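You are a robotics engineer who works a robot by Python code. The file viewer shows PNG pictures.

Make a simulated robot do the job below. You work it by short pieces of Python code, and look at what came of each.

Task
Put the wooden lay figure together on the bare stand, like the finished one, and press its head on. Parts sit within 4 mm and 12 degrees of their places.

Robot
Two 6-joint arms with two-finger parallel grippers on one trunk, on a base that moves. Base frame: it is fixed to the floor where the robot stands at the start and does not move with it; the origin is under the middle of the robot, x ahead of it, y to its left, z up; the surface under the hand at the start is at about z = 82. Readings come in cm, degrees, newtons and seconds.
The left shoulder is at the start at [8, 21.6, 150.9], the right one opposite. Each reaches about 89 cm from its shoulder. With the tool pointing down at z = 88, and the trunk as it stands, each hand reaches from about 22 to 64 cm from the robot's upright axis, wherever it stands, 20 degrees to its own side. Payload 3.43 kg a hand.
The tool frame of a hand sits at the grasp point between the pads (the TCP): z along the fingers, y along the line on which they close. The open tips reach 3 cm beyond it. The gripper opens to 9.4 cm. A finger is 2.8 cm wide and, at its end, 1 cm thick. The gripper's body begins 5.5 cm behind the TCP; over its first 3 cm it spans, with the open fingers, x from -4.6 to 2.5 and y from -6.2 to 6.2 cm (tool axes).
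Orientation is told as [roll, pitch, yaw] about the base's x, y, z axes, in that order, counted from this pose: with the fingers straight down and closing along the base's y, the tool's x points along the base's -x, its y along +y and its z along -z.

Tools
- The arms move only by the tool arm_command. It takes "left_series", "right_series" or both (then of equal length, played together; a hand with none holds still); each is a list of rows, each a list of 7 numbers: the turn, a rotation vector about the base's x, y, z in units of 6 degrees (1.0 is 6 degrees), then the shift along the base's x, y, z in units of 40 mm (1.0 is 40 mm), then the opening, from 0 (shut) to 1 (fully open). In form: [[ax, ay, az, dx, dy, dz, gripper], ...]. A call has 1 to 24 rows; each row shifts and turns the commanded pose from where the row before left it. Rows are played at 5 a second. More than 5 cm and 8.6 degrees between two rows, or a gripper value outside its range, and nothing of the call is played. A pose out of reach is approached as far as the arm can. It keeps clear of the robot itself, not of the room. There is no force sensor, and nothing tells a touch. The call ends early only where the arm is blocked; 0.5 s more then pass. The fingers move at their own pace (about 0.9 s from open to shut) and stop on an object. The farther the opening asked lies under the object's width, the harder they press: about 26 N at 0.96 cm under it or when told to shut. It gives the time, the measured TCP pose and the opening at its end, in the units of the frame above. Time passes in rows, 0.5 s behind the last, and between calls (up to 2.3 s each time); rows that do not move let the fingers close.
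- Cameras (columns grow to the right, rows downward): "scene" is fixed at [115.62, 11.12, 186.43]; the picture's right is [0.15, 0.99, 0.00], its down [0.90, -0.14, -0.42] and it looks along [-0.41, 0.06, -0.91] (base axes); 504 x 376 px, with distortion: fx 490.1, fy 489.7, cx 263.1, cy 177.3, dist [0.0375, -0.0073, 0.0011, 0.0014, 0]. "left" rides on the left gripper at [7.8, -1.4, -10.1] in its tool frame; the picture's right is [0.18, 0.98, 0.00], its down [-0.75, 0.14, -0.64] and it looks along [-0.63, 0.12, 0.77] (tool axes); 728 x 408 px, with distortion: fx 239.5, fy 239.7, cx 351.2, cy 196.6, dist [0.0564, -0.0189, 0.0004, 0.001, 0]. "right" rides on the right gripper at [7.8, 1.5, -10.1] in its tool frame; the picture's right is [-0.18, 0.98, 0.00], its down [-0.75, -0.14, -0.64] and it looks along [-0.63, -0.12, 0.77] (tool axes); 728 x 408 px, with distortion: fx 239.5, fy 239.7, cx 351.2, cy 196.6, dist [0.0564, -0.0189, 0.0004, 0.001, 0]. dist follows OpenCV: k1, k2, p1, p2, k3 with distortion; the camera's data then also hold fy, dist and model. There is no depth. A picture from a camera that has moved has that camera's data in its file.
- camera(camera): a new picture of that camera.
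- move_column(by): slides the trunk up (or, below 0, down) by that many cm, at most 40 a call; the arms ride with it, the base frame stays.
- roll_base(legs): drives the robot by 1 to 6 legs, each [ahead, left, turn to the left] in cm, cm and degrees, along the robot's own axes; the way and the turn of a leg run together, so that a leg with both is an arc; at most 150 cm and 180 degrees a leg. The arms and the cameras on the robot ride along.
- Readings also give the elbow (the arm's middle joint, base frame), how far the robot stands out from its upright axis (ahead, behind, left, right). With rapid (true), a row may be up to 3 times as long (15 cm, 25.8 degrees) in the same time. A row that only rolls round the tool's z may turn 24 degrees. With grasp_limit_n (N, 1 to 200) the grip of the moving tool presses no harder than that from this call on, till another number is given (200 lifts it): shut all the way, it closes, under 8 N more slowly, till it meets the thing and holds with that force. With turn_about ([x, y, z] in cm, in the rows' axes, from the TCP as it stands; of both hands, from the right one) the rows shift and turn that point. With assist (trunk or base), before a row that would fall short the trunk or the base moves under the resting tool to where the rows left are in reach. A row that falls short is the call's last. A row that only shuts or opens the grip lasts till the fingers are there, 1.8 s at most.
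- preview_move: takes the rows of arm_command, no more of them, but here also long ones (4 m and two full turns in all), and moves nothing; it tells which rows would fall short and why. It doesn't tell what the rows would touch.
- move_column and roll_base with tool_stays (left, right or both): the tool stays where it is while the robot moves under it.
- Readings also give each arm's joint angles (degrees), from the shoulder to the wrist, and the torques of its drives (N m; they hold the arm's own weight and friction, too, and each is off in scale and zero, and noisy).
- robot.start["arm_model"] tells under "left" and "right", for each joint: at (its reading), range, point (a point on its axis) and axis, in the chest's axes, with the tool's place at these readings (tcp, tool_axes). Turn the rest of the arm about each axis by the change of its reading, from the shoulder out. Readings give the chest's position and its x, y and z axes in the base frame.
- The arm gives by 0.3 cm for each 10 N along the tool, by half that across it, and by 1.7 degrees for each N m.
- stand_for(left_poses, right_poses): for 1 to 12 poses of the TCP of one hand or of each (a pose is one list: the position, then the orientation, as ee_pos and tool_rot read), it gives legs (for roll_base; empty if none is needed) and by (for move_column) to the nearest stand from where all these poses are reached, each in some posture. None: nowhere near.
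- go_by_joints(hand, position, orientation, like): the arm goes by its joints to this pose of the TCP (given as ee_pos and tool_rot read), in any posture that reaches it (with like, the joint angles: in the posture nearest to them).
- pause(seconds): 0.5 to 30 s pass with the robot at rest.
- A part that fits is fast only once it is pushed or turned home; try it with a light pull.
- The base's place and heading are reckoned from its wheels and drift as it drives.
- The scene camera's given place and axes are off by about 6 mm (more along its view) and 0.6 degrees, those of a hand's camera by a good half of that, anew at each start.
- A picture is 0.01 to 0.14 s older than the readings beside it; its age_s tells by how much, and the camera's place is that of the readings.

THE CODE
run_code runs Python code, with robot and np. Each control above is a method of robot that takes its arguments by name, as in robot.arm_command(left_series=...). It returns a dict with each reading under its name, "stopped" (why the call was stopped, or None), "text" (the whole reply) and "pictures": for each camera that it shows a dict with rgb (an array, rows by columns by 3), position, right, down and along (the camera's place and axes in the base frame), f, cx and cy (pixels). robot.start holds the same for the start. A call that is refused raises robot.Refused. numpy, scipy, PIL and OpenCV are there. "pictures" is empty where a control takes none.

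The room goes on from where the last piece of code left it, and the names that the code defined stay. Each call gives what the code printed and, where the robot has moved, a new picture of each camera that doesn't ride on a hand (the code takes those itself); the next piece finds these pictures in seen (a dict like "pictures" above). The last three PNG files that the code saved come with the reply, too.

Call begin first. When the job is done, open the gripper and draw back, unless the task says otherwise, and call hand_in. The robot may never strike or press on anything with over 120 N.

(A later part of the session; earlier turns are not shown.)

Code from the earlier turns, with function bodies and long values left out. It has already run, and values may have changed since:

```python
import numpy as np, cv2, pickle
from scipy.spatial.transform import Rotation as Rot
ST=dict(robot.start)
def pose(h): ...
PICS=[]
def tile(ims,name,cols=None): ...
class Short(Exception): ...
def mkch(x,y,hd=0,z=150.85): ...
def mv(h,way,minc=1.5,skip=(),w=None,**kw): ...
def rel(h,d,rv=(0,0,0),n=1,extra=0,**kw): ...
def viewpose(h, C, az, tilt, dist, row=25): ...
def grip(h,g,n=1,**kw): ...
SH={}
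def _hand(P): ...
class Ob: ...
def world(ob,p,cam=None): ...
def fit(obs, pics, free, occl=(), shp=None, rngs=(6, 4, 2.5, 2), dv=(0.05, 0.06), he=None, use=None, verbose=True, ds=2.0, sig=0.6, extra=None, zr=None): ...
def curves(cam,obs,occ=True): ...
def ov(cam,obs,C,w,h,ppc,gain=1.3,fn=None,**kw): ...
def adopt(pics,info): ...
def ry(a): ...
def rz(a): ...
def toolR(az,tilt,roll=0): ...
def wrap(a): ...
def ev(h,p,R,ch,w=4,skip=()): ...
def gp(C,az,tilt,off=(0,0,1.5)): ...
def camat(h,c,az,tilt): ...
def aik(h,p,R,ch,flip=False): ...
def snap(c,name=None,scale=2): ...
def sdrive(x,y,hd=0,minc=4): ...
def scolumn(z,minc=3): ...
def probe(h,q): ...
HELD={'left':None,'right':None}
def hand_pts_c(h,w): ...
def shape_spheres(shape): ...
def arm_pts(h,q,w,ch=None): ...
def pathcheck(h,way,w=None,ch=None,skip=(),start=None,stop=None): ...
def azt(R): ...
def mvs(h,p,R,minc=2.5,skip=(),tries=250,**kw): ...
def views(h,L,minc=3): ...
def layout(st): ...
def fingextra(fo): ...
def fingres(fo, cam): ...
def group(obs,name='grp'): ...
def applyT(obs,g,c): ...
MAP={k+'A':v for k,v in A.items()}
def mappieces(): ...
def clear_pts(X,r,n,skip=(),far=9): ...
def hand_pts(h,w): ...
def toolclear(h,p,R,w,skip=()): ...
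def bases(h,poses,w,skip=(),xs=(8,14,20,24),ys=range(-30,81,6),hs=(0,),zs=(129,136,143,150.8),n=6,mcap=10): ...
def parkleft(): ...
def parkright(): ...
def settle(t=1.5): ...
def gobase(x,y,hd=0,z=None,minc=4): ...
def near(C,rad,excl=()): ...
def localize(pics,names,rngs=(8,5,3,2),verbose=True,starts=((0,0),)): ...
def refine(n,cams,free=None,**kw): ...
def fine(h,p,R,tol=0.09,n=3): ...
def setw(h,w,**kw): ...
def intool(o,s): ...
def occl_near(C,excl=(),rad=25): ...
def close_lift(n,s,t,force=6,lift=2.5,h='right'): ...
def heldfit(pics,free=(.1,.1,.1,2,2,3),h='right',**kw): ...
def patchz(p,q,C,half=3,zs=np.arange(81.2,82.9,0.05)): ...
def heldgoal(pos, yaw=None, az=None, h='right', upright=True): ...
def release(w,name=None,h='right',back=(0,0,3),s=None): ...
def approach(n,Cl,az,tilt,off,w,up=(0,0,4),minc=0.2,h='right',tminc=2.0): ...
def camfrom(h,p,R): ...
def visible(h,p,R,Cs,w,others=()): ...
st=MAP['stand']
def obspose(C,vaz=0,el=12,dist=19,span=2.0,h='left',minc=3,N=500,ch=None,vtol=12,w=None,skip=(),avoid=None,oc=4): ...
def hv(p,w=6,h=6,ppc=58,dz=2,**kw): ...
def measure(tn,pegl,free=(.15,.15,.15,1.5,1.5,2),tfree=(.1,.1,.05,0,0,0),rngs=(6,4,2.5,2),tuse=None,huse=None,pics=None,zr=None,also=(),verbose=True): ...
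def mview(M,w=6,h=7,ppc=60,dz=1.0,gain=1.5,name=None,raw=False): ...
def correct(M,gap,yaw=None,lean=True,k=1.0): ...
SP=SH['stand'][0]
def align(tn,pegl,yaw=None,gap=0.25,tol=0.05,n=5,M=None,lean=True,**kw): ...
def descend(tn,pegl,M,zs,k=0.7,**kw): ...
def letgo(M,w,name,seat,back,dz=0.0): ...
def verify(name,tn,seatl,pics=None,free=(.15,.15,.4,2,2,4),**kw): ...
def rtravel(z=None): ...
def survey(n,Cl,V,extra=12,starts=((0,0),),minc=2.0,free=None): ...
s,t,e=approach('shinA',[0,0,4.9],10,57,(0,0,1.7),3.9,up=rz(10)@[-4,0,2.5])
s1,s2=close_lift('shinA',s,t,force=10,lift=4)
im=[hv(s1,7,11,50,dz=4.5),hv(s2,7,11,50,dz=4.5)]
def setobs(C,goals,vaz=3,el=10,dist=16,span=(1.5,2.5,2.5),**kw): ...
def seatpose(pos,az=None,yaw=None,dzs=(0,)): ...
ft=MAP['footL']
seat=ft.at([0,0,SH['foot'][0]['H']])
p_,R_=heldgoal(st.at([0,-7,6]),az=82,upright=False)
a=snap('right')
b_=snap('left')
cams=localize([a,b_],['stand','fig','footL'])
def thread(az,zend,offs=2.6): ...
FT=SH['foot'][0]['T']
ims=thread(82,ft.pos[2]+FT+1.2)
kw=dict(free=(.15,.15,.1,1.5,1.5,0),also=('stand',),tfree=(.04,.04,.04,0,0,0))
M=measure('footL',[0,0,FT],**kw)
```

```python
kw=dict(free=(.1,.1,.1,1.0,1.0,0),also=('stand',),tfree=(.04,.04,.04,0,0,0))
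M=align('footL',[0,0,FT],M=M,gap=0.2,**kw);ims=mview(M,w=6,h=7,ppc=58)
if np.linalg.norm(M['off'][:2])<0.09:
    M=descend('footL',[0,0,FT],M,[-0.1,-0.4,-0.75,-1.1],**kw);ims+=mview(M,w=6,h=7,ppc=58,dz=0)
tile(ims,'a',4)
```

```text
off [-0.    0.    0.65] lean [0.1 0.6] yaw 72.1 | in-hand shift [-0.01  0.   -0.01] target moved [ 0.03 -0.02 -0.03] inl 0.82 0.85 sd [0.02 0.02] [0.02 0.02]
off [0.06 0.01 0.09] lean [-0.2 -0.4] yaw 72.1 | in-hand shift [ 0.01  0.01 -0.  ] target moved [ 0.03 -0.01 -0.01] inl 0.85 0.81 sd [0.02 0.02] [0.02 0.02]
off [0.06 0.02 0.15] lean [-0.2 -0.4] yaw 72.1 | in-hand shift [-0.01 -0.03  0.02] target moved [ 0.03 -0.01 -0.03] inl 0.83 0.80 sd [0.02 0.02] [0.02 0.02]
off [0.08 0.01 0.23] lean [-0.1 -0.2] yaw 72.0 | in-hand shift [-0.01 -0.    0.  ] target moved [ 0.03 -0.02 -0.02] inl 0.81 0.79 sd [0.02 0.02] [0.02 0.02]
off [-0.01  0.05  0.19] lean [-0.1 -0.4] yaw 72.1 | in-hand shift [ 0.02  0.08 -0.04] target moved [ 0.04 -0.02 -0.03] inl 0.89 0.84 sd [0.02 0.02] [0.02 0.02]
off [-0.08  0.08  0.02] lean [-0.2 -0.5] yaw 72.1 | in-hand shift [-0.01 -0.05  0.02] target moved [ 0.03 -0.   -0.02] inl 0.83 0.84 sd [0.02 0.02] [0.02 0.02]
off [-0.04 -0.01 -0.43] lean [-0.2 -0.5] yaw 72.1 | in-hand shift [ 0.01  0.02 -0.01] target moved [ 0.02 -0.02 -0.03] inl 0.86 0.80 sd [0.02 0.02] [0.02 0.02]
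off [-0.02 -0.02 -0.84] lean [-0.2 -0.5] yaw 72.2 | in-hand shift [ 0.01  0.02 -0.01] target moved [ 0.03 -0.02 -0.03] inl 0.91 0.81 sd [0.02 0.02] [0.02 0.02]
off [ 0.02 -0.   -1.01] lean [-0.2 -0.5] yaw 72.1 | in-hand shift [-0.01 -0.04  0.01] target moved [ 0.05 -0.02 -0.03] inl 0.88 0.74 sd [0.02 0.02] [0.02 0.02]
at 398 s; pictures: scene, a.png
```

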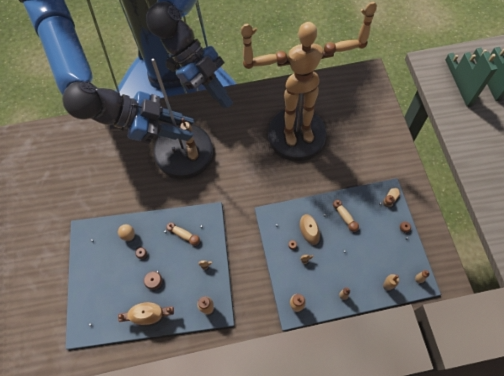

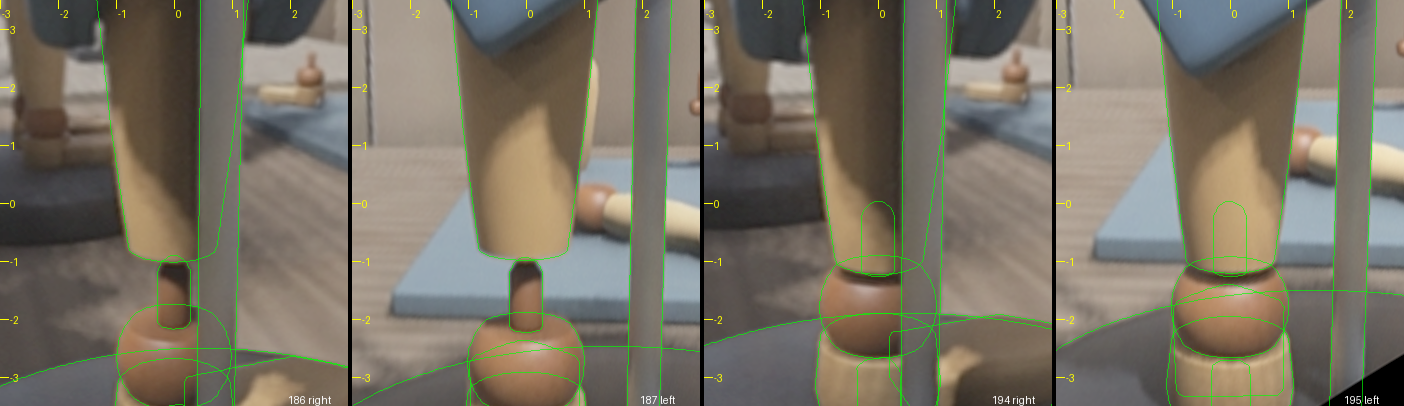

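```python
fw=rz(82-90)
o=letgo(M,4.4,'shinL',ft.at([0,0,SH['foot'][0]['H']]),[fw@[0,-2.5,0.5],fw@[0,-5,1]],dz=-0.15)
grip('right',1)
V=verify('shinL','footL',[0,0,SH['foot'][0]['H']],free=(.15,.15,.4,2,2,0));mview(V,name='a',raw=True,w=6,h=13,ppc=50,dz=3.5)
def commit(name,tn,V):
    w=V['w'];MAP[name]=Ob(w.shape,w.pos+(MAP[tn].pos-V['T'].pos),R=w.R)
```

```text
seat error [-0.01 -0.02 -0.03] lean [0.6 0.1] yaw 72.1 inl 0.91 0.77 z 86.99
at 404 s; pictures: scene, a.png
```

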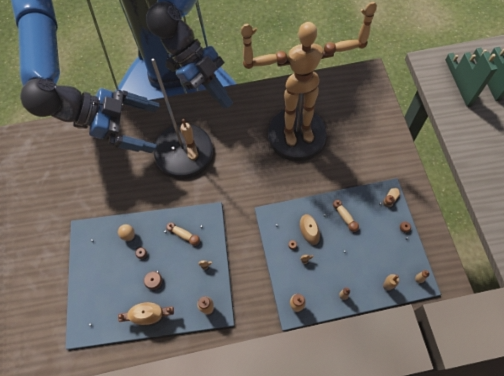

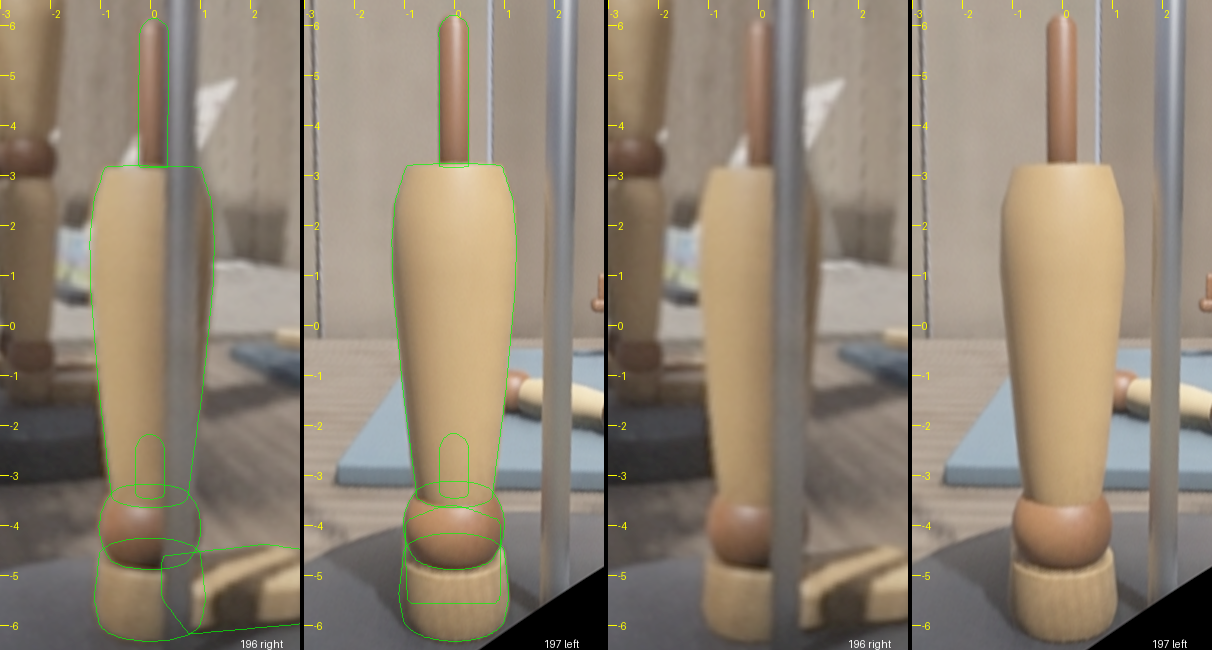

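```python
commit('shinL','footL',V)
print(rtravel(),parkleft())
o=MAP['kneeA']
for az in range(-60,140,10):
    g1=gp(o.at([0,0,0.81]),az,55,(0.93,0,2.5));c_=[c for c in toolclear('right',*g1,3.5,skip=('kneeA',)) if c[1] not in('table',) and not(c[1]=='trayA' and c[2]=='finger')][:2]
    X,r,n=hand_pts_c('right',3.5);k=[i for i,a in enumerate(n) if a=='cam'];cc=clear_pts(X[k]@g1[1].T+g1[0],r[k],['cam']*len(k))[0]
    print(az,c_,cc,round(aik('right',*g1,mkch(21,-12,0,140))[1]))
```

```text
(6.82, 'rod', 'finger') (6.75, 'table', 'finger')
-60 [(0.75, 'headA', 'finger'), (1.54, 'uarmA', 'body')] (0.34, 'trayA', 'cam') -99
-50 [(0.39, 'headA', 'finger'), (1.53, 'uarmA', 'body')] (0.34, 'trayA', 'cam') -99
-40 [(0.0, 'headA', 'finger'), (1.5, 'uarmA', 'body')] (0.37, 'trayA', 'cam') 10
-30 [(-0.39, 'headA', 'finger'), (1.49, 'uarmA', 'body')] (1.2, 'trayA', 'cam') 25
-20 [(-0.93, 'headA', 'finger'), (1.52, 'uarmA', 'body')] (1.33, 'table', 'cam') 18
-10 [(-1.47, 'headA', 'finger'), (1.93, 'uarmA', 'body')] (1.33, 'table', 'cam') 13
0 [(-1.3, 'headA', 'finger'), (2.73, 'uarmA', 'body')] (1.33, 'table', 'cam') 8
10 [(-1.08, 'headA', 'finger'), (3.32, 'waistA', 'finger')] (1.33, 'table', 'cam') 6
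20 [(-0.42, 'headA', 'finger'), (3.63, 'waistA', 'finger')] (1.33, 'table', 'cam') 5
30 [(0.2, 'headA', 'finger'), (3.24, 'waistA', 'finger')] (1.33, 'table', 'cam') 6
40 [(-0.57, 'headA', 'finger'), (2.89, 'waistA', 'finger')] (1.31, 'trayA', 'cam') 10
50 [(-1.14, 'headA', 'finger'), (2.51, 'waistA', 'finger')] (0.41, 'trayA', 'cam') 16
60 [(-1.43, 'headA', 'finger'), (2.2, 'waistA', 'finger')] (0.34, 'trayA', 'cam') 24
70 [(-1.36, 'headA', 'finger'), (2.01, 'waistA', 'finger')] (0.34, 'trayA', 'cam') 29
80 [(-0.83, 'headA', 'finger'), (1.96, 'waistA', 'finger')] (0.34, 'trayA', 'cam') 17
90 [(-0.27, 'headA', 'finger'), (1.98, 'waistA', 'finger')] (0.34, 'trayA', 'cam') -8
100 [(0.08, 'headA', 'finger'), (2.06, 'waistA', 'finger')] (0.34, 'trayA', 'cam') -99
110 [(0.47, 'headA', 'finger'), (2.1, 'waistA', 'finger')] (0.34, 'trayA', 'cam') -99
120 [(0.79, 'headA', 'finger'), (1.89, 'waistA', 'finger')] (0.34, 'trayA', 'cam') -99
130 [(0.71, 'headA', 'finger'), (1.47, 'waistA', 'finger')] (0.34, 'trayA', 'cam') -99
at 413 s; pictures: scene
```

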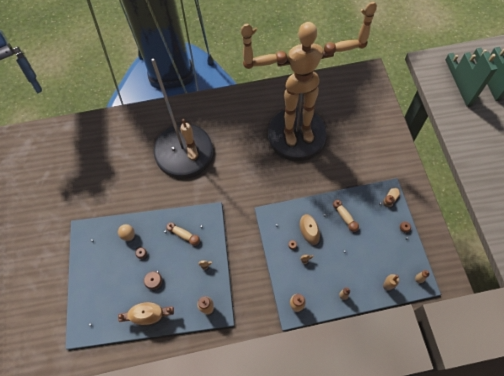

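```python
g1=gp(o.at([0,0,0.81]),30,0,(0,0,2.38));print(toolclear('right',*g1,3.6)[:4])
g2=gp([66,-29,82.9],30,0,(0,0,2.38));g3=gp([66,-29,82.9],80,55,(0.93,0,2.5))
for r_ in bases('right',[g1,(g1[0]+[0,0,7],g1[1]),g2,(g2[0]+[0,0,5],g2[1]),g3],3.6,xs=(11,14,17,20),ys=(-8,-12),zs=(140,145),n=4): print(r_)
```

```text
[(0.12, 'trayA', 'finger'), (0.58, 'kneeA', 'finger'), (1.1, 'table', 'finger'), (2.54, 'headA', 'finger')]
(18.3, 7, (10.53, 'table', 'fore'), (20, -8, 0, 140))
(15.8, 4, (10.53, 'table', 'fore'), (20, -12, 0, 140))
at 413 s; pictures: none, as the robot has not moved
```

```python
gobase(18,-8,0,140)
cams=survey('kneeA',[0,0,0.8],[(80,20,22),(-30,15,22),(20,8,22)],minc=1.8)
s,t,e=approach('kneeA',[0,0,0.81],30,10,(0.6,0,2.5),3.6,up=(0,0,5.5),minc=0.05)
tile([ov(c_,[MAP['kneeA']],t.at([0,0,0.8]),5,5,60) for c_ in cams]+[ov(s,[t],t.at([0,0,0.8]),8,6,50,gain=1.5)],'a')
```

```text
{'left': (12.51, 'green', 'finger'), 'right': (17.22, 'table', 'upper')}
base [17.94, -8.22, -0.0] [18.28, -8.02, 140.03]
198 (2.37, 'headA', 'finger')
199 (2.2, 'headA', 'finger')
200 (3.36, 'headA', 'finger')
drift [ 0.11 -0.15 -0.  ] yaw -0.28 inl 0.78
kneeA knee [ 82.63 -11.84  83.07] yaw -0.3 lean [0. 0.] sd [0.01 0.01 0.02 0.   0.   0.  ] n 138 inl 0.88
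   moved [0.01 0.   0.03]
at grasp [(0.17, 'trayA', 'finger'), (0.6, 'kneeA', 'finger'), (1.16, 'table', 'finger')]
pre (3.83, 'uarmA', 'finger')
down [(0.18, 'trayA', 'finger'), (0.59, 'kneeA', 'finger'), (1.16, 'table', 'finger')]
pose err [-0.13 -0.07 -0.1 ] part in tool - wanted [0.06 0.04 0.08] inl 0.88
at 436 s; pictures: scene, a.png
```

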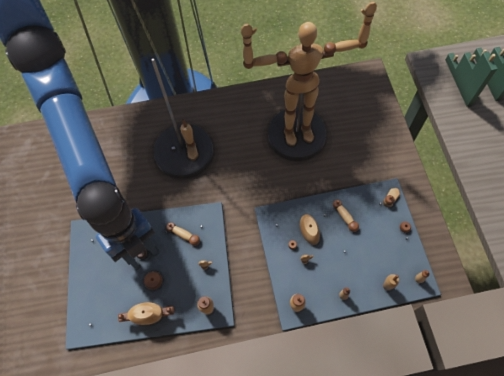

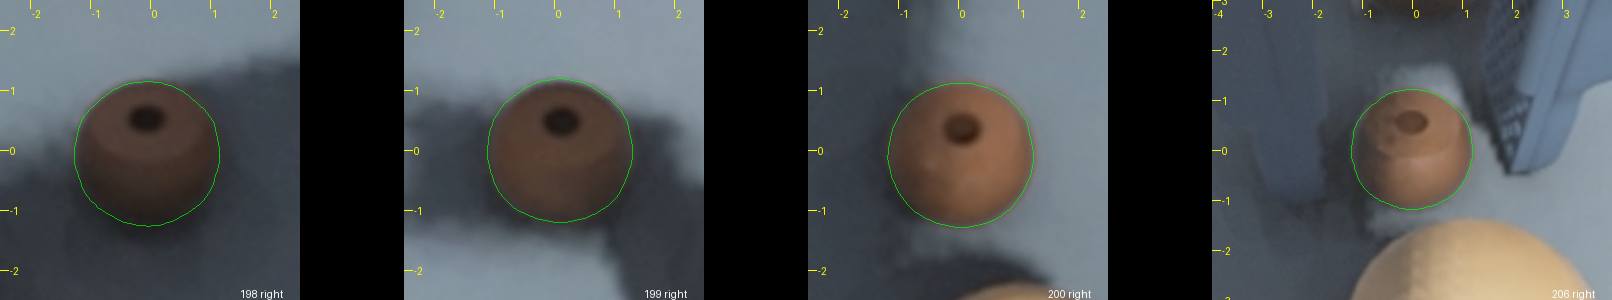

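```python
def close_lift(n,s,t,force=6,lift=2.5,h='right',wid=None):
    if wid is None: w=grip(h,0,grasp_limit_n=force);w=grip(h,0,n=3)
    else: w=setw(h,wid,grasp_limit_n=200);rel(h,[0,0,0],n=3)
    s1=snap(h);HELD[h]=intool(t,s);o=MAP.pop(n);HELD[h].name=n
    rel(h,[0,0,1.0],n=4);rel(h,[0,0,lift-1.0],n=max(2,int(lift)),extra=1);s2=snap(h);print('width',w,ST[h+'_gripper_width'])
    return s1,s2
def slipz(p):
    o=HELD['right'].copy();fit({'h':o},[p],{'h':[.02,.02,.4,0,0,0]},dv=(0,0),rngs=(8,5,3),verbose=False);return round(float((p['tR']@(o.pos-HELD['right'].pos))[2]),2)
rel('right',[-0.05,-0.03,-0.1],extra=1);s=snap('right')
s1,s2=close_lift('kneeA',s,t,wid=1.85,lift=7);t_close=ST['clock']
p_,R_=heldgoal([66,-29,83.0],az=60,upright=False)
print(mvs('right',p_+[0,0,4],R_,minc=1.5));mv('right',[(p_,R_)],minc=0.3)
log=[]
for k in range(14):
    rel('right',[0,0,3],n=4,extra=2);rel('right',[0,0,-3],n=4,extra=2);p=snap('right');log.append((round(ST['clock']-t_close),slipz(p),p['w']))
print(log)
tile([hv(x,5,5,60,dz=0.8) for x in(s1,s2,p)],'a')
```

```text
width 2.31 2.31
(1.79, 'headA', 'held')
[(6, 0.0, 2.31), (9, 0.05, 2.31), (11, -0.01, 2.31), (14, 0.13, 2.31), (16, -0.01, 2.31), (19, 0.09, 2.31), (22, 0.09, 2.31), (24, -0.02, 2.31), (27, 0.13, 2.31), (30, 0.15, 2.31), (32, 0.03, 2.31), (35, 0.04, 2.31), (38, 0.04, 2.31), (40, 0.12, 2.31)]
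at 482 s; pictures: scene, a.png
```

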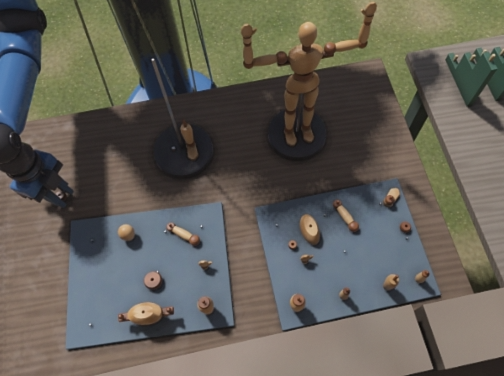

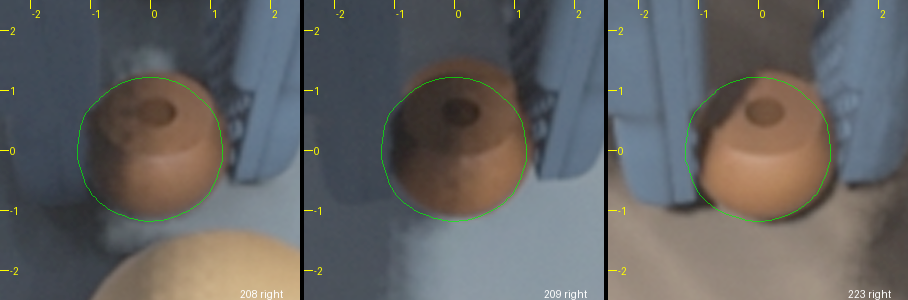

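```python
def setdown(xy,az=None,yaw=None,w=4.0,back=(0,0,5),zt=None):
    zt=MAP['table'].pos[2] if zt is None else zt
    p_,R_=heldgoal([*xy,zt+0.8],az=az,yaw=yaw,upright=False)
    if np.linalg.norm(pose('right')[0]-p_)>2: mvs('right',p_+[0,0,3],R_,minc=1.5);mv('right',[(p_,R_)],minc=0.2,step=1.0)
    s,d=fine('right',p_,R_,n=2);rel('right',d+[0,0,-0.72],n=4,extra=2)
    o,s1=release(w,back=back);o.pos[2]=zt;rel('right',[0,0,0]);grip('right',1);return o
o=setdown([66,-29],az=60)
ids=views('right',[(o.at([0,0,.8]),az,tl,20,22) for az,tl in((20,25),(110,25),(82,48))],minc=1.5)
info=fit({'o':o},ids,{'o':[.3,.3,.1,0,0,0]},rngs=(6,4,2),ds=1.5);print(MAP['table'].pos)
s,t,e=approach('kneeA',[0,0,0.81],82,55,(0.93,0,2.5),3.7,up=(0,0,3.5),minc=0.03)
tile([ov(c_,[o],t.at([0,0,0.8]),5,5,60) for c_ in info['cams']]+[ov(s,[t],t.at([0,0,0.8]),8,6,50,gain=1.5)],'a')
```

```text
229 (4.84, 'kneeA', 'finger')
230 (4.64, 'kneeA', 'finger')
231 (3.69, 'table', 'finger')
o knee [ 65.95 -29.2   82.08] yaw 29.4 lean [0. 0.] sd [0.03 0.04 0.04 0.   0.   0.  ] n 163 inl 0.85
[41.57 -0.01 82.12]
at grasp [(0.17, 'table', 'finger'), (0.67, 'kneeA', 'finger'), (3.33, 'trayA', 'finger')]
pre (3.45, 'trayA', 'finger')
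down [(0.17, 'table', 'finger'), (0.66, 'kneeA', 'finger'), (3.33, 'trayA', 'finger')]
pose err [-0.11 -0.02 -0.14] part in tool - wanted [0.13 0.1  0.06] inl 0.68
at 502 s; pictures: scene, a.png
```

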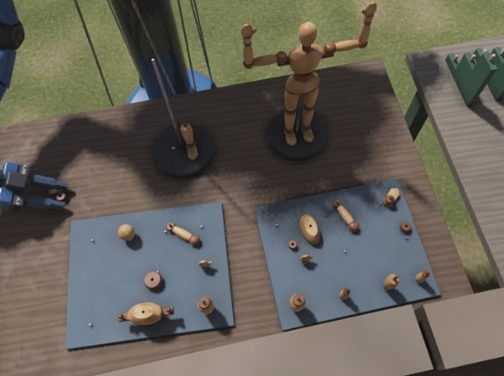

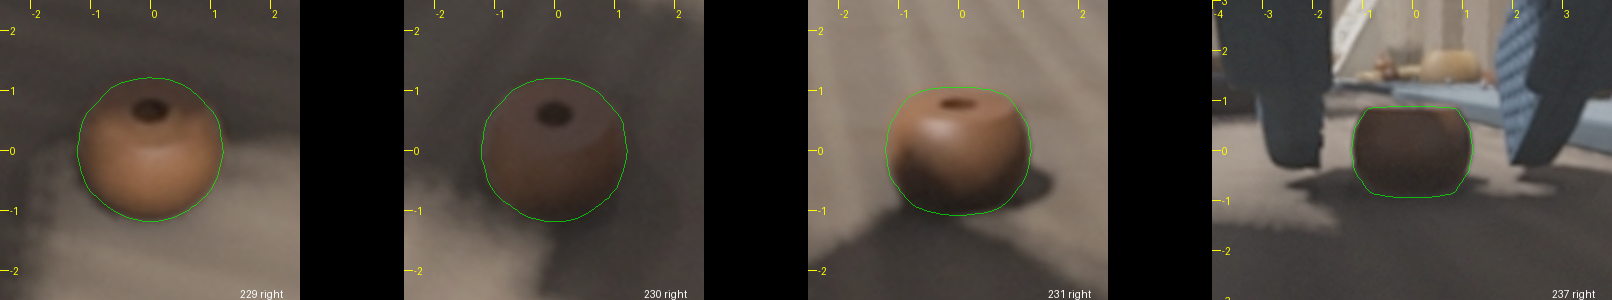

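```python
rel('right',[-0.08,0,-0.25],extra=2);s=snap('right')
t=MAP['kneeA'].copy();fit({'o':t},[s],{'o':[.08,.05,.08,0,0,0]},dv=(0,0),rngs=(4,2.5,2),ds=1.5);print(s['tR'].T@(t.at([0,0,.81])-s['tp']))
s1,s2=close_lift('kneeA',s,t,wid=1.85,lift=5)
im=[hv(x,5,5,60,dz=0.8) for x in(s1,s2)]
rel('right',[0,0,10],n=5)
gobase(5.5,-8,0,140)
sh=MAP['shinL'];ST_=SH['shin'][0];seat=sh.at([0,0,ST_['H']])
setobs(seat+[0,0,2],seatpose(seat,az=82,dzs=(0,5,10,20)),span=(1.5,2.5,3),el=4)
p_,R_=heldgoal(st.at([0,-6,14]),az=82,upright=False);print(mvs('right',p_,R_,minc=2))
a=snap('right');b_=snap('left');cams=localize([a,b_],['stand','fig','footL','shinL'])
tile(im+[hv(a,5,5,60,dz=0.8),ov(cams[1],[st,sh],seat,7,11,40)],'a')
```

```text
o knee [ 66.02 -29.19  82.  ] yaw 29.4 lean [0. 0.] sd [0.01 0.04 0.01 0.   0.   0.  ] n 56 inl 0.80
[ 0.83 -0.07  2.52]
width 2.29 2.29
{'left': (12.82, 'green', 'finger'), 'right': (14.46, 'table', 'held')}
base [5.6, -7.69, -0.1] [5.34, -7.71, 140.02]
observer (1, 4, 16.8, 15) (7.34, 'fig', 'finger')
(3.99, 'rod', 'finger')
drift [-0.11 -0.01 -0.06] yaw 0.14 inl 0.76
at 521 s; pictures: scene, a.png
```

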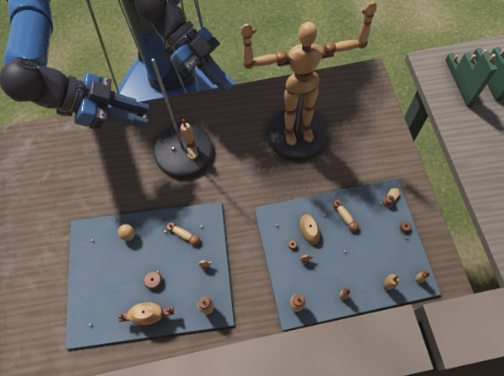

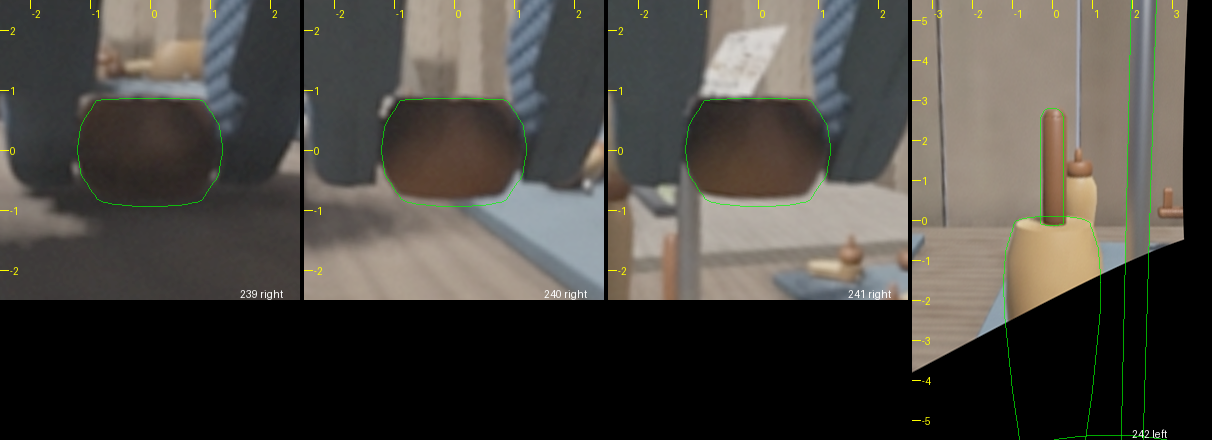

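```python
HELD['right'].pos=HELD['right'].pos+pose('right')[1].T@[0,0,0.08]
ims=thread(82,sh.pos[2]+ST_['T']+1.2,offs=2.4)
kw=dict(free=(.12,.12,.1,1.5,1.5,0),also=('stand',),tfree=(.06,.06,.04,0.5,0.5,0))
M=measure('shinL',[0,0,ST_['T']],**kw)
mview(M,w=6,h=6,ppc=62,dz=0.8,raw=True,name='a')
```

```text
(4.2, 'rod', 'finger')
(1.48, 'rod', 'held')
descent [(0.76, 'rod', 'finger'), (0.92, 'shinL', 'held'), (5.53, 'other', 'body')]
off [0.41 0.46 1.41] lean [0.3 1.1] yaw 28.9 | in-hand shift [-0.05  0.03 -0.01] target moved [ 0.04 -0.06 -0.03] inl 0.91 0.91 sd [0.03 0.03] [0.03 0.03]
at 533 s; pictures: scene, a.png
```

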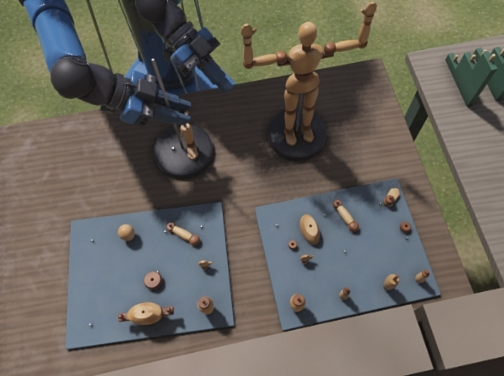

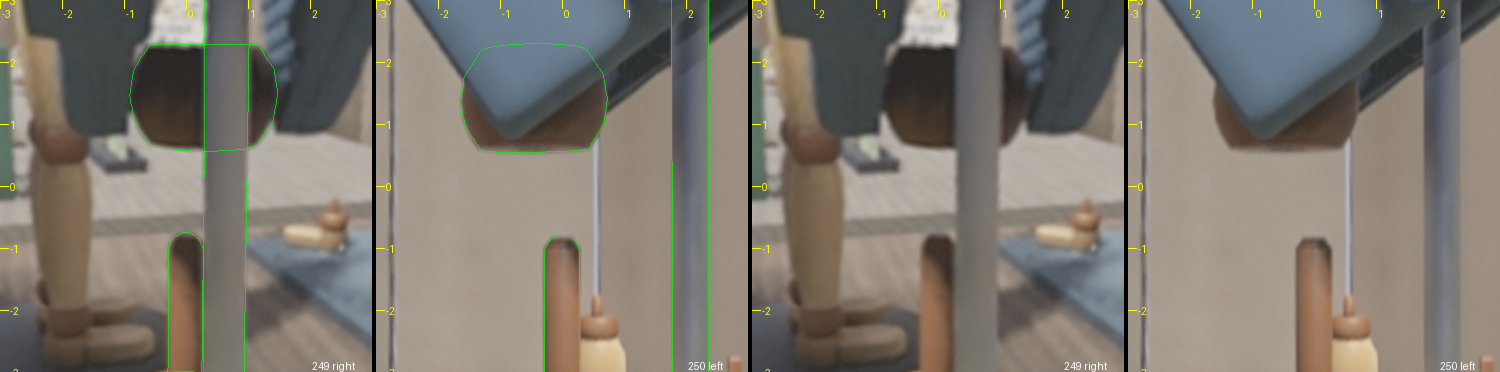

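```python
kw=dict(free=(.08,.08,.08,0.7,0.7,0),also=('stand',),tfree=(.06,.06,.04,0.5,0.5,0))
M=align('shinL',[0,0,ST_['T']],M=M,gap=0.25,tol=0.06,**kw);ims=mview(M,w=6,h=6,ppc=60,dz=0.5)
if np.linalg.norm(M['off'][:2])<0.09:
    M=descend('shinL',[0,0,ST_['T']],M,[-0.1,-0.45,-0.9,-1.6,-2.2,-2.6],**kw);ims+=mview(M,w=6,h=6,ppc=60,dz=-1.5)
tile(ims,'a',4)
```

```text
off [-0.02 -0.11  0.48] lean [0.4 0.2] yaw 29.0 | in-hand shift [ 0.    0.04 -0.  ] target moved [ 0.02 -0.06 -0.05] inl 0.96 0.89 sd [0.03 0.02] [0.03 0.03]
off [-0.    0.02  0.23] lean [0.6 0.5] yaw 28.9 | in-hand shift [ 0.01 -0.05  0.01] target moved [ 0.05 -0.04 -0.04] inl 0.92 0.89 sd [0.04 0.02] [0.03 0.03]
off [-0.03 -0.08 -0.14] lean [0.9 0.5] yaw 29.0 | in-hand shift [-0.01  0.06 -0.02] target moved [ 0.02 -0.05 -0.04] inl 0.89 0.90 sd [0.03 0.02] [0.03 0.03]
off [-0.02 -0.01 -0.35] lean [1.1 0.4] yaw 29.0 | in-hand shift [ 0.01 -0.01  0.01] target moved [ 0.04 -0.04 -0.03] inl 0.97 0.92 sd [0.04 0.02] [0.03 0.03]
off [-0.04 -0.01 -0.99] lean [1.2 0.4] yaw 29.0 | in-hand shift [-0.01  0.01  0.  ] target moved [ 0.04 -0.04 -0.  ] inl 0.97 0.96 sd [0.04 0.02] [0.03 0.03]
off [-0.    0.01 -1.61] lean [1.4 0.4] yaw 28.9 | in-hand shift [-0.    0.02 -0.01] target moved [ 0.04 -0.03 -0.03] inl 0.97 0.91 sd [0.03 0.03] [0.03 0.03]
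off [-0.    0.01 -2.13] lean [1.7 0.3] yaw 29.0 | in-hand shift [-0.01 -0.05  0.  ] target moved [ 0.04 -0.03 -0.02] inl 1.00 0.87 sd [0.03 0.03] [0.03 0.03]
off [-0.   -0.01 -2.57] lean [1.8 0.4] yaw 29.0 | in-hand shift [ 0.   -0.01 -0.  ] target moved [ 0.06 -0.04 -0.03] inl 0.96 0.87 sd [0.03 0.03] [0.02 0.03]
at 542 s; pictures: scene, a.png
```

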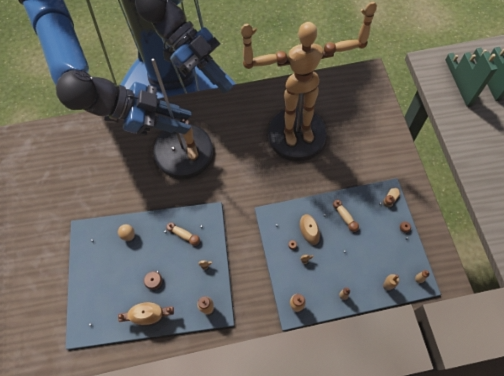

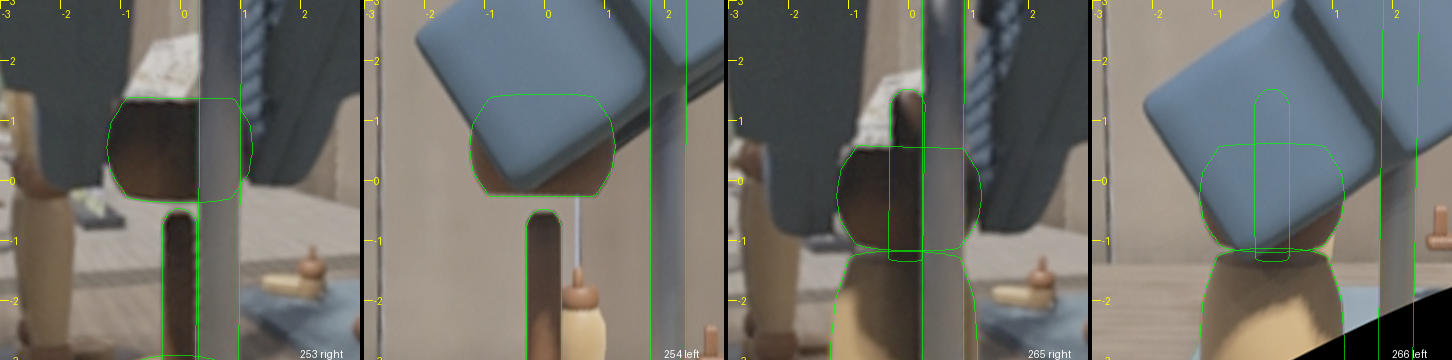

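```python
o=letgo(M,4.4,'kneeL',sh.at([0,0,ST_['H']]),[fw@[0,-2.5,0.5],fw@[0,-5,1]],dz=-0.1)
grip('right',1)
V=verify('kneeL','shinL',[0,0,ST_['H']],free=(.15,.15,.4,1,1,0));mview(V,name='a',raw=True,w=6,h=6,ppc=60,dz=1);commit('kneeL','shinL',V)
print(rtravel(),parkleft())
def azscan(n,Cl,tilt,off,w,azs,bs):
    o=MAP[n]
    for az in azs:
        g1=gp(o.at(Cl),az,tilt,off);c_=[c for c in toolclear('right',*g1,w,skip=(n,)) if c[1] not in('table',)][:2];out=[]
        for b_ in bs:
            ch=mkch(*b_);q,m=aik('right',*g1,ch)
            if m<0: out.append('-');continue
            X,r,nn=arm_pts('right',q,w,ch);k=[i for i,a in enumerate(nn) if a in('upper','elbow','fore')];out.append((round(m),clear_pts(X[k],r[k],[nn[i] for i in k])[0][:2]))
        print(az,c_,out)
azscan('thighA',[0,0,4.75],57,(0,0,1.7),4.4,range(-10,70,10),[(21,-8,0,140),(21,-16,0,140)])
```

```text
seat error [ 0.03 -0.   -0.04] lean [0.1 0. ] yaw 29.0 inl 0.83 0.83 z 93.56
(6.75, 'rod', 'finger') (8.54, 'rod', 'body')
-10 [(2.52, 'trayA', 'cam'), (2.85, 'handA', 'body')] ['-', '-']
0 [(1.32, 'uarmA', 'cam'), (2.52, 'trayA', 'cam')] ['-', '-']
10 [(0.49, 'uarmA', 'cam'), (2.52, 'trayA', 'cam')] ['-', '-']
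20 [(1.08, 'uarmA', 'cam'), (2.52, 'trayA', 'cam')] ['-', '-']
30 [(2.07, 'chestA', 'finger'), (2.52, 'trayA', 'cam')] ['-', '-']
40 [(1.22, 'chestA', 'body'), (2.52, 'trayA', 'cam')] ['-', '-']
50 [(0.58, 'chestA', 'body'), (1.01, 'waistA', 'cam')] ['-', '-']
60 [(0.6, 'waistA', 'cam'), (0.99, 'chestA', 'body')] ['-', '-']
at 556 s; pictures: scene, a.png
```

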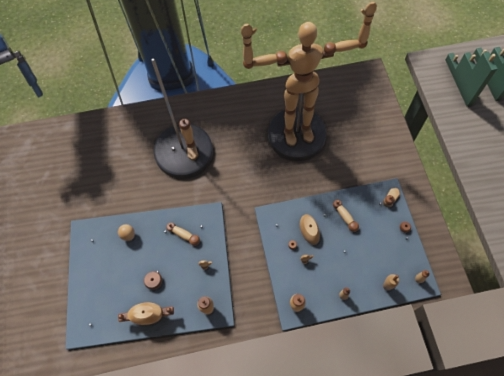

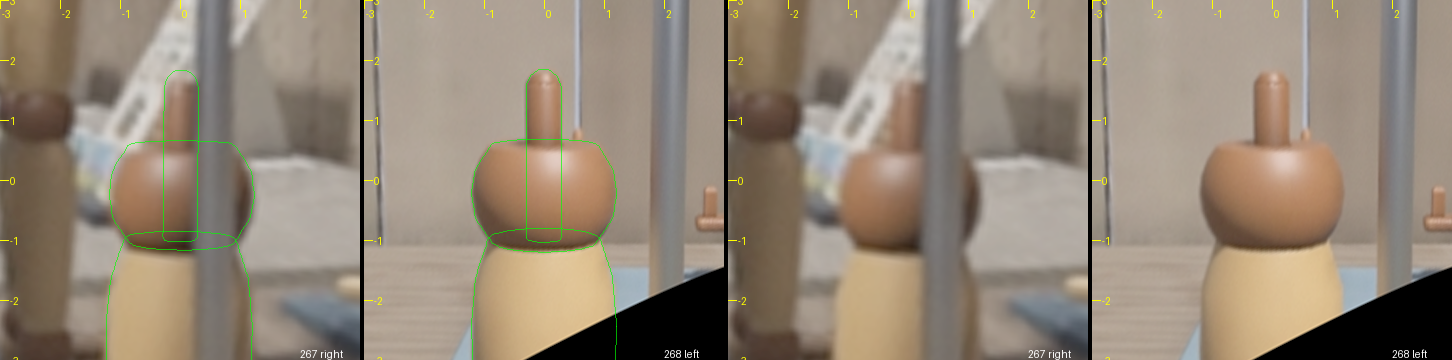

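```python
o=MAP['thighA'];g1=gp(o.at([0,0,4.75]),28,57,(0,0,1.7));print(toolclear('right',*g1,4.4)[:4])
for r_ in bases('right',[g1,(g1[0]+[0,0,7],g1[1]),viewpose('right',o.at([0,0,5]),65,35,22,22),viewpose('right',o.at([0,0,5]),0,35,22,22)],4.4,xs=(17,20,23,25),ys=range(-16,13,4),zs=(128,134,140),mcap=16): print(r_)
```

```text
[(0.69, 'thighA', 'finger'), (2.14, 'uarmA', 'cam'), (2.19, 'chestA', 'finger'), (2.52, 'trayA', 'cam')]
(27.8, 31, (7.53, 'rod', 'elbow'), (25, -16, 0, 128))
(27.8, 29, (6.31, 'rod', 'elbow'), (25, -12, 0, 128))
(27.8, 29, (6.07, 'rod', 'elbow'), (23, -12, 0, 128))
(27.8, 23, (7.3, 'rod', 'elbow'), (23, -16, 0, 128))
(27.8, 22, (6.78, 'rod', 'elbow'), (25, -12, 0, 134))
(27.8, 19, (7.97, 'rod', 'elbow'), (25, -16, 0, 134))
at 556 s; pictures: none, as the robot has not moved
```

```python
gobase(23,-13,0,134)
cams=survey('thighA',[0,0,4.5],[(65,35,22),(0,35,22),(28,45,22)],minc=1.8)
s,t,e=approach('thighA',[0,0,4.75],28,57,(0,0,1.7),4.4,up=rz(28)@[-2,0,4])
tile([ov(c_,[MAP['thighA']],t.at([0,0,4.5]),6,11,45) for c_ in cams]+[ov(s,[t],t.at([0,0,4.5]),7,11,45,gain=1.5)],'a')
```

```text
{'left': (11.72, 'green', 'finger'), 'right': (16.01, 'table', 'upper')}
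base [22.31, -13.45, 0.2] [22.85, -13.37, 139.94]
269 (3.51, 'chestA', 'finger')
270 (3.68, 'chestA', 'finger')
271 (2.79, 'chestA', 'finger')
drift [ 0.   -0.1   0.06] yaw 0.07 inl 0.85
thighA thigh [96.54  0.89 83.03] yaw -0.1 lean [0. 0.] sd [0.01 0.01 0.01 0.   0.   0.  ] n 498 inl 0.90
   moved [ 0.   -0.01  0.  ]
at grasp [(0.69, 'thighA', 'finger'), (2.14, 'uarmA', 'cam'), (2.18, 'chestA', 'finger')]
pre (2.0, 'chestA', 'finger')
down [(0.68, 'thighA', 'finger'), (2.14, 'uarmA', 'cam'), (2.2, 'chestA', 'finger')]
pose err [-0.07 -0.07 -0.07] part in tool - wanted [ 0.06  0.   -0.04] inl 0.72
at 577 s; pictures: scene, a.png
```

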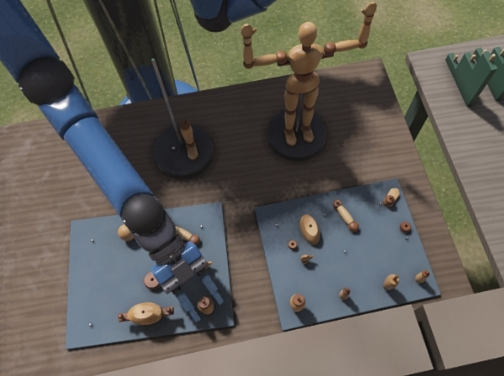

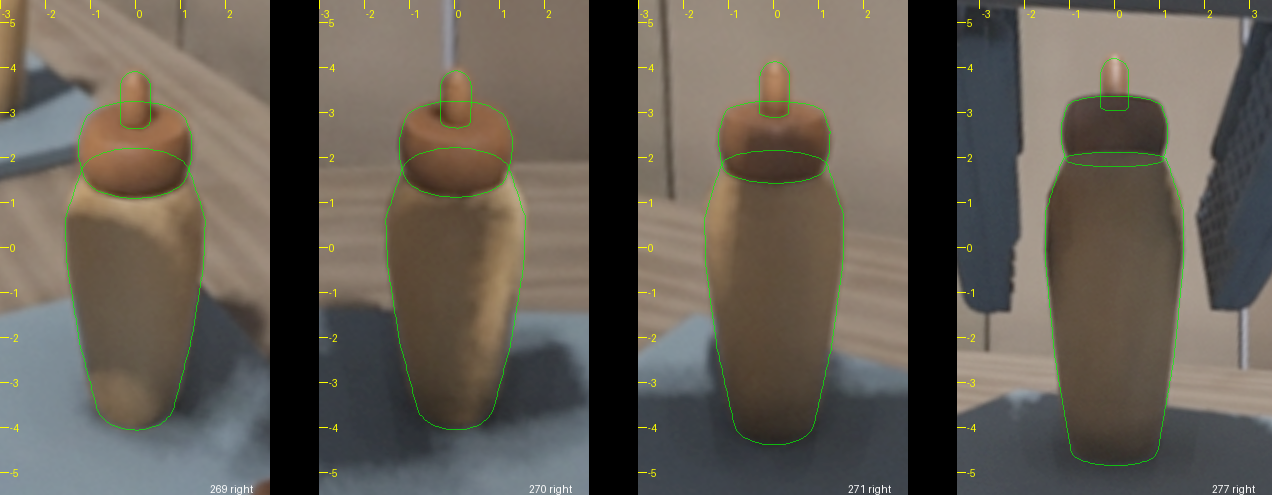

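```python
s1,s2=close_lift('thighA',s,t,wid=2.5,lift=9)
im=[hv(s2,7,11,40,dz=4.5)]
print(rtravel())
gobase(5.5,-8,0,143)
kn=MAP['kneeL'];seat=kn.at([0,0,SH['knee'][0]['H']])
setobs(seat+[0,0,1.5],seatpose(seat,az=82,dzs=(0,5,10,20)),span=(1.5,2.5,3.5),el=4)
p_,R_=heldgoal(st.at([0,-6.5,15]),az=82,upright=False);print(mvs('right',p_,R_,minc=2))
a=snap('right');b_=snap('left');cams=localize([a,b_],['stand','fig','footL','shinL','kneeL'])
info,w=heldfit([a],dv=(0,0),free=(.05,.05,.2,1,0.3,0.01))
ims=thread(82,sh.pos[2]+ST_['T']+1.3,offs=2.65)
kw=dict(free=(.12,.12,.1,1.5,1.5,0),also=('stand','kneeL'),tfree=(.06,.06,.04,0.5,0.5,0))
M=measure('shinL',[0,0,ST_['T']],**kw)
tile(im+ims+mview(M,w=7,h=11,ppc=40,dz=2),'a')
```

```text
width 2.99 2.99
mv miss [ 0.51  0.11 -0.29] 0.4969351525710268
(5.53, 'chestA', 'held')
{'left': (13.45, 'green', 'finger'), 'right': (19.0, 'table', 'upper')}
base [6.34, -7.67, -0.0] [6.78, -7.7, 142.71]
observer (1, 4, 17.4, 15) (7.57, 'rod', 'body')
(4.21, 'rod', 'finger')
drift [ 0.08  0.04 -0.04] yaw -0.06 inl 0.73
held thigh [58.84 -7.11 99.21] yaw 54.3 lean [ 0.4 -0.5] shift [-0.02  0.12 -0.02] sd [0.01 0.02 0.   0.37 0.14 0.01] inl 0.76
(4.43, 'rod', 'finger')
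(1.79, 'rod', 'held')
descent [(0.8, 'rod', 'held'), (1.31, 'shinL', 'held'), (2.54, 'kneeL', 'held')]
off [0.4  0.48 1.44] lean [0.9 0.2] yaw 54.2 | in-hand shift [-0.02 -0.02  0.02] target moved [-0.   -0.02 -0.02] inl 0.69 0.98 sd [0.02 0.02] [0.04 0.02]
at 615 s; pictures: scene, a.png
```

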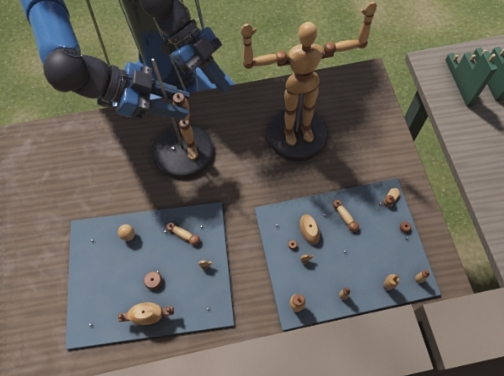

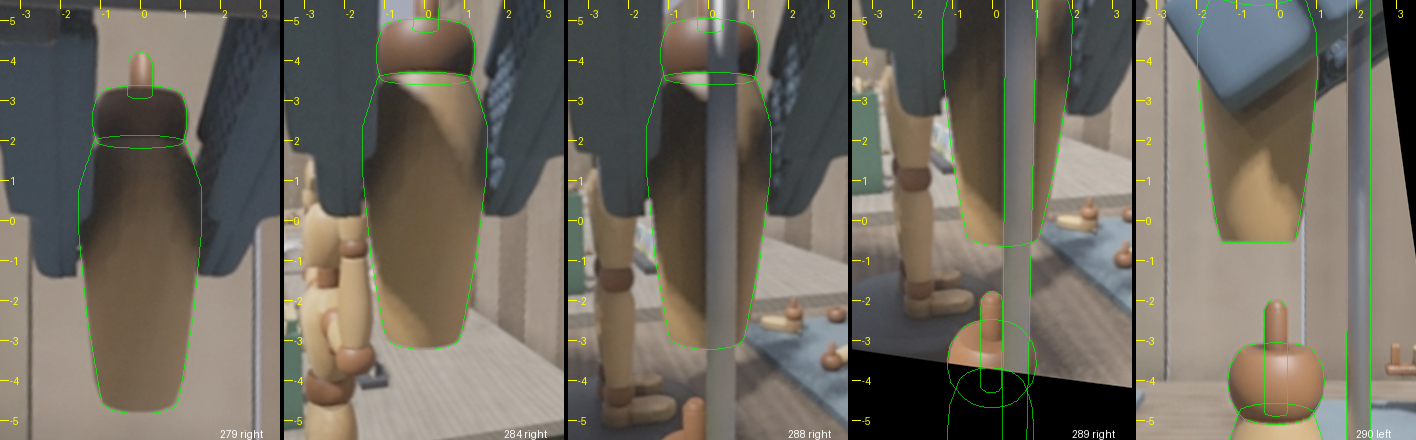

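```python
kw=dict(free=(.08,.08,.08,0.7,0.7,0),also=('stand','kneeL'),tfree=(.05,.05,.04,0.4,0.4,0))
M=align('shinL',[0,0,ST_['T']],M=M,gap=0.25,tol=0.06,**kw);ims=mview(M,w=6,h=7,ppc=58,dz=0.8)
if np.linalg.norm(M['off'][:2])<0.09:
    M=descend('shinL',[0,0,ST_['T']],M,[-0.1,-0.4,-0.75,-1.0],**kw);ims+=mview(M,w=6,h=7,ppc=58,dz=0)
tile(ims,'a',4)
```

```text
off [-0.01 -0.04  0.49] lean [-0.4 -0.4] yaw 54.2 | in-hand shift [ 0.01 -0.    0.  ] target moved [-0.   -0.01 -0.02] inl 0.70 0.94 sd [0.02 0.02] [0.03 0.02]
off [-0.   -0.06  0.26] lean [-0.1 -0.1] yaw 54.2 | in-hand shift [ 0.02  0.02 -0.01] target moved [ 0.   -0.02 -0.02] inl 0.75 0.91 sd [0.02 0.02] [0.03 0.02]
off [-0.02  0.1  -0.19] lean [-0.2 -0.2] yaw 54.3 | in-hand shift [ 0.   -0.01 -0.  ] target moved [-0.01 -0.01 -0.02] inl 0.72 0.92 sd [0.02 0.02] [0.03 0.02]
off [ 0.07  0.02 -0.3 ] lean [-0.2 -0.3] yaw 54.2 | in-hand shift [ 0.   -0.01  0.  ] target moved [-0.01 -0.   -0.01] inl 0.73 0.92 sd [0.02 0.02] [0.03 0.02]
off [-0.02  0.06 -0.79] lean [-0.1 -0.2] yaw 54.2 | in-hand shift [-0. -0.  0.] target moved [-0.   -0.01 -0.03] inl 0.69 0.88 sd [0.02 0.02] [0.03 0.02]
off [-0.07  0.06 -1.22] lean [ 0.  -0.2] yaw 54.3 | in-hand shift [-0.04 -0.05 -0.03] target moved [ 0.01 -0.02 -0.02] inl 0.70 0.86 sd [0.02 0.02] [0.03 0.02]
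at 621 s; pictures: scene, a.png
```

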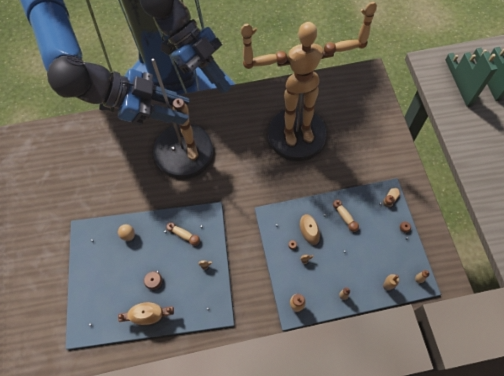

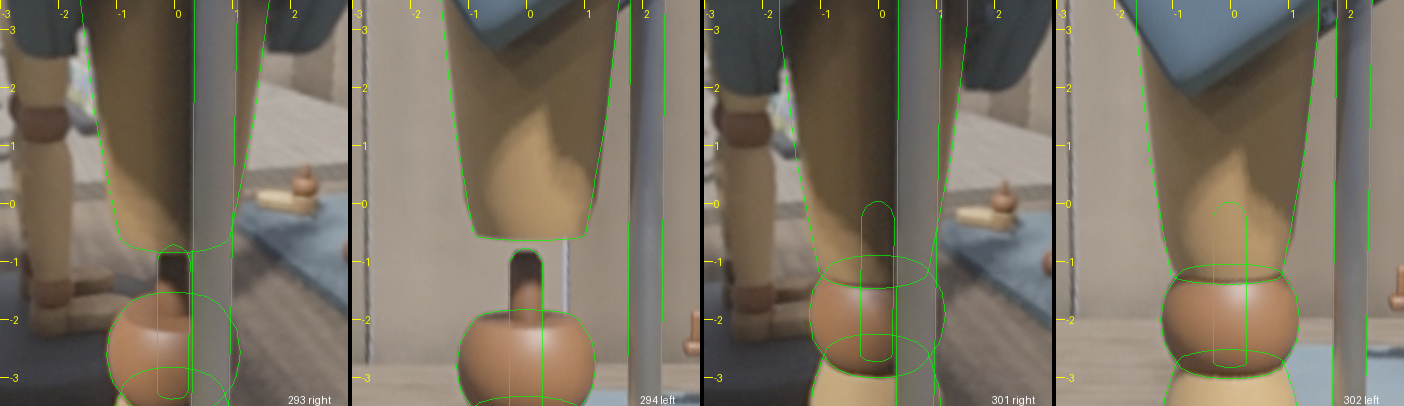

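```python
o=letgo(M,5.0,'thighL',kn.at([0,0,SH['knee'][0]['H']]),[fw@[0,-2.5,0.5],fw@[0,-5,1]])
grip('right',1)
V=verify('thighL','kneeL',[0,0,SH['knee'][0]['H']],free=(.15,.15,.4,2,2,0));mview(V,name='a',raw=True,w=6,h=12,ppc=45,dz=3.5);commit('thighL','kneeL',V)
print(rtravel(),parkleft())
o=MAP['footB'];print(o)
for az,tl in((o.yaw+90-360,32),(o.yaw-90,30)):
    g1=gp(o.at([0,0,2.06]),az,tl,(0.7,0,2.35));print(az,toolclear('right',*g1,3.3)[:4])
    for r_ in bases('right',[g1,(g1[0]+[0,0,6],g1[1])],3.3,xs=(14,18,22),ys=range(0,96,6),zs=(134,140,146,150.8),hs=(0,),n=4): print('  ',r_)
for n,Cl in(('shinB',[0,0,4.9]),('kneeB',[0,0,.81]),('thighB',[0,0,4.75])):
    o=MAP[n]
    for az in(-20,0,45):
        g1=gp(o.at(Cl),az,40,(0,0,1.7) if n!='kneeB' else (0.93,0,2.5));print(n,az,toolclear('right',*g1,4,skip=(n,))[:2])
        for r_ in bases('right',[g1,(g1[0]+[0,0,6],g1[1])],4,xs=(18,22,25),ys=range(-12,96,6),zs=(128,134,140),hs=(0,),n=2): print('  ',r_)
```

```text
seat error [-0.04  0.03 -0.03] lean [ 0.2 -0.1] yaw 54.3 inl 0.78 0.82 z 95.17
(6.85, 'rod', 'finger') (6.67, 'thighL', 'body')
foot [79.97 43.85 83.03] yaw 125.9 lean [0. 0.]
-144.12735366213434 [(0.21, 'footB', 'finger'), (1.18, 'trayB', 'finger'), (2.17, 'table', 'finger'), (4.09, 'kneeB', 'finger')]
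35.872646337865675 [(0.22, 'footB', 'finger'), (1.19, 'trayB', 'finger'), (2.18, 'table', 'finger'), (3.31, 'kneeB', 'finger')]
   (16.1, 16, (3.17, 'fig', 'fore'), (22, 78, 0, 134))
   (16.0, 21, (3.11, 'fig', 'fore'), (18, 90, 0, 134))
   (15.7, 25, (2.95, 'fig', 'fore'), (22, 90, 0, 140))
   (15.6, 20, (2.87, 'fig', 'fore'), (18, 84, 0, 134))
shinB -20 [(2.3, 'farm2', 'finger'), (3.06, 'trayB', 'finger')]
   (21.8, 42, (6.08, 'fig', 'upper'), (25, 72, 0, 134))
   (21.8, 41, (6.39, 'green', 'upper'), (25, 78, 0, 134))
shinB 0 [(3.01, 'farm2', 'finger'), (3.06, 'trayB', 'finger')]
   (21.8, 40, (6.23, 'fig', 'elbow'), (22, 72, 0, 128))
   (21.8, 39, (6.84, 'fig', 'elbow'), (22, 78, 0, 128))
shinB 45 [(2.51, 'farm1', 'body'), (2.96, 'farm2', 'finger')]
   (10.2, 26, (0.24, 'fig', 'upper'), (25, 66, 0, 128))
   (10.2, 17, (0.21, 'fig', 'upper'), (25, 78, 0, 128))
kneeB -20 [(0.18, 'trayB', 'finger'), (1.17, 'table', 'finger')]
   (21.8, 34, (6.35, 'fig', 'elbow'), (18, 54, 0, 134))
   (21.8, 32, (7.89, 'table', 'upper'), (18, 60, 0, 128))
kneeB 0 [(0.18, 'trayB', 'finger'), (1.17, 'table', 'finger')]
   (21.8, 28, (7.05, 'table', 'upper'), (18, 60, 0, 128))
   (21.8, 28, (6.75, 'green', 'upper'), (18, 72, 0, 128))
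kneeB 45 [(0.18, 'trayB', 'finger'), (1.17, 'table', 'finger')]
   (21.8, 23, (6.73, 'fig', 'fore'), (18, 78, 0, 128))
   (21.8, 23, (6.49, 'fig', 'fore'), (25, 78, 0, 134))
thighB -20 [(2.92, 'trayB', 'finger'), (3.68, 'pelvisB', 'cam')]
   (15.9, 34, (3.1, 'thighL', 'upper'), (25, 24, 0, 128))
   (13.7, 27, (1.96, 'fig', 'elbow'), (22, 24, 0, 128))
thighB 0 [(2.92, 'trayB', 'finger'), (3.9, 'table', 'finger')]
   (18.0, 37, (4.14, 'fig', 'elbow'), (25, 30, 0, 128))
   (17.5, 41, (3.85, 'fig', 'elbow'), (22, 30, 0, 128))
thighB 45 [(2.92, 'trayB', 'finger'), (3.9, 'table', 'finger')]
   (14.0, 30, (2.13, 'fig', 'upper'), (25, 36, 0, 128))
   (12.8, 29, (1.49, 'fig', 'upper'), (22, 36, 0, 128))
at 636 s; pictures: scene, a.png
```

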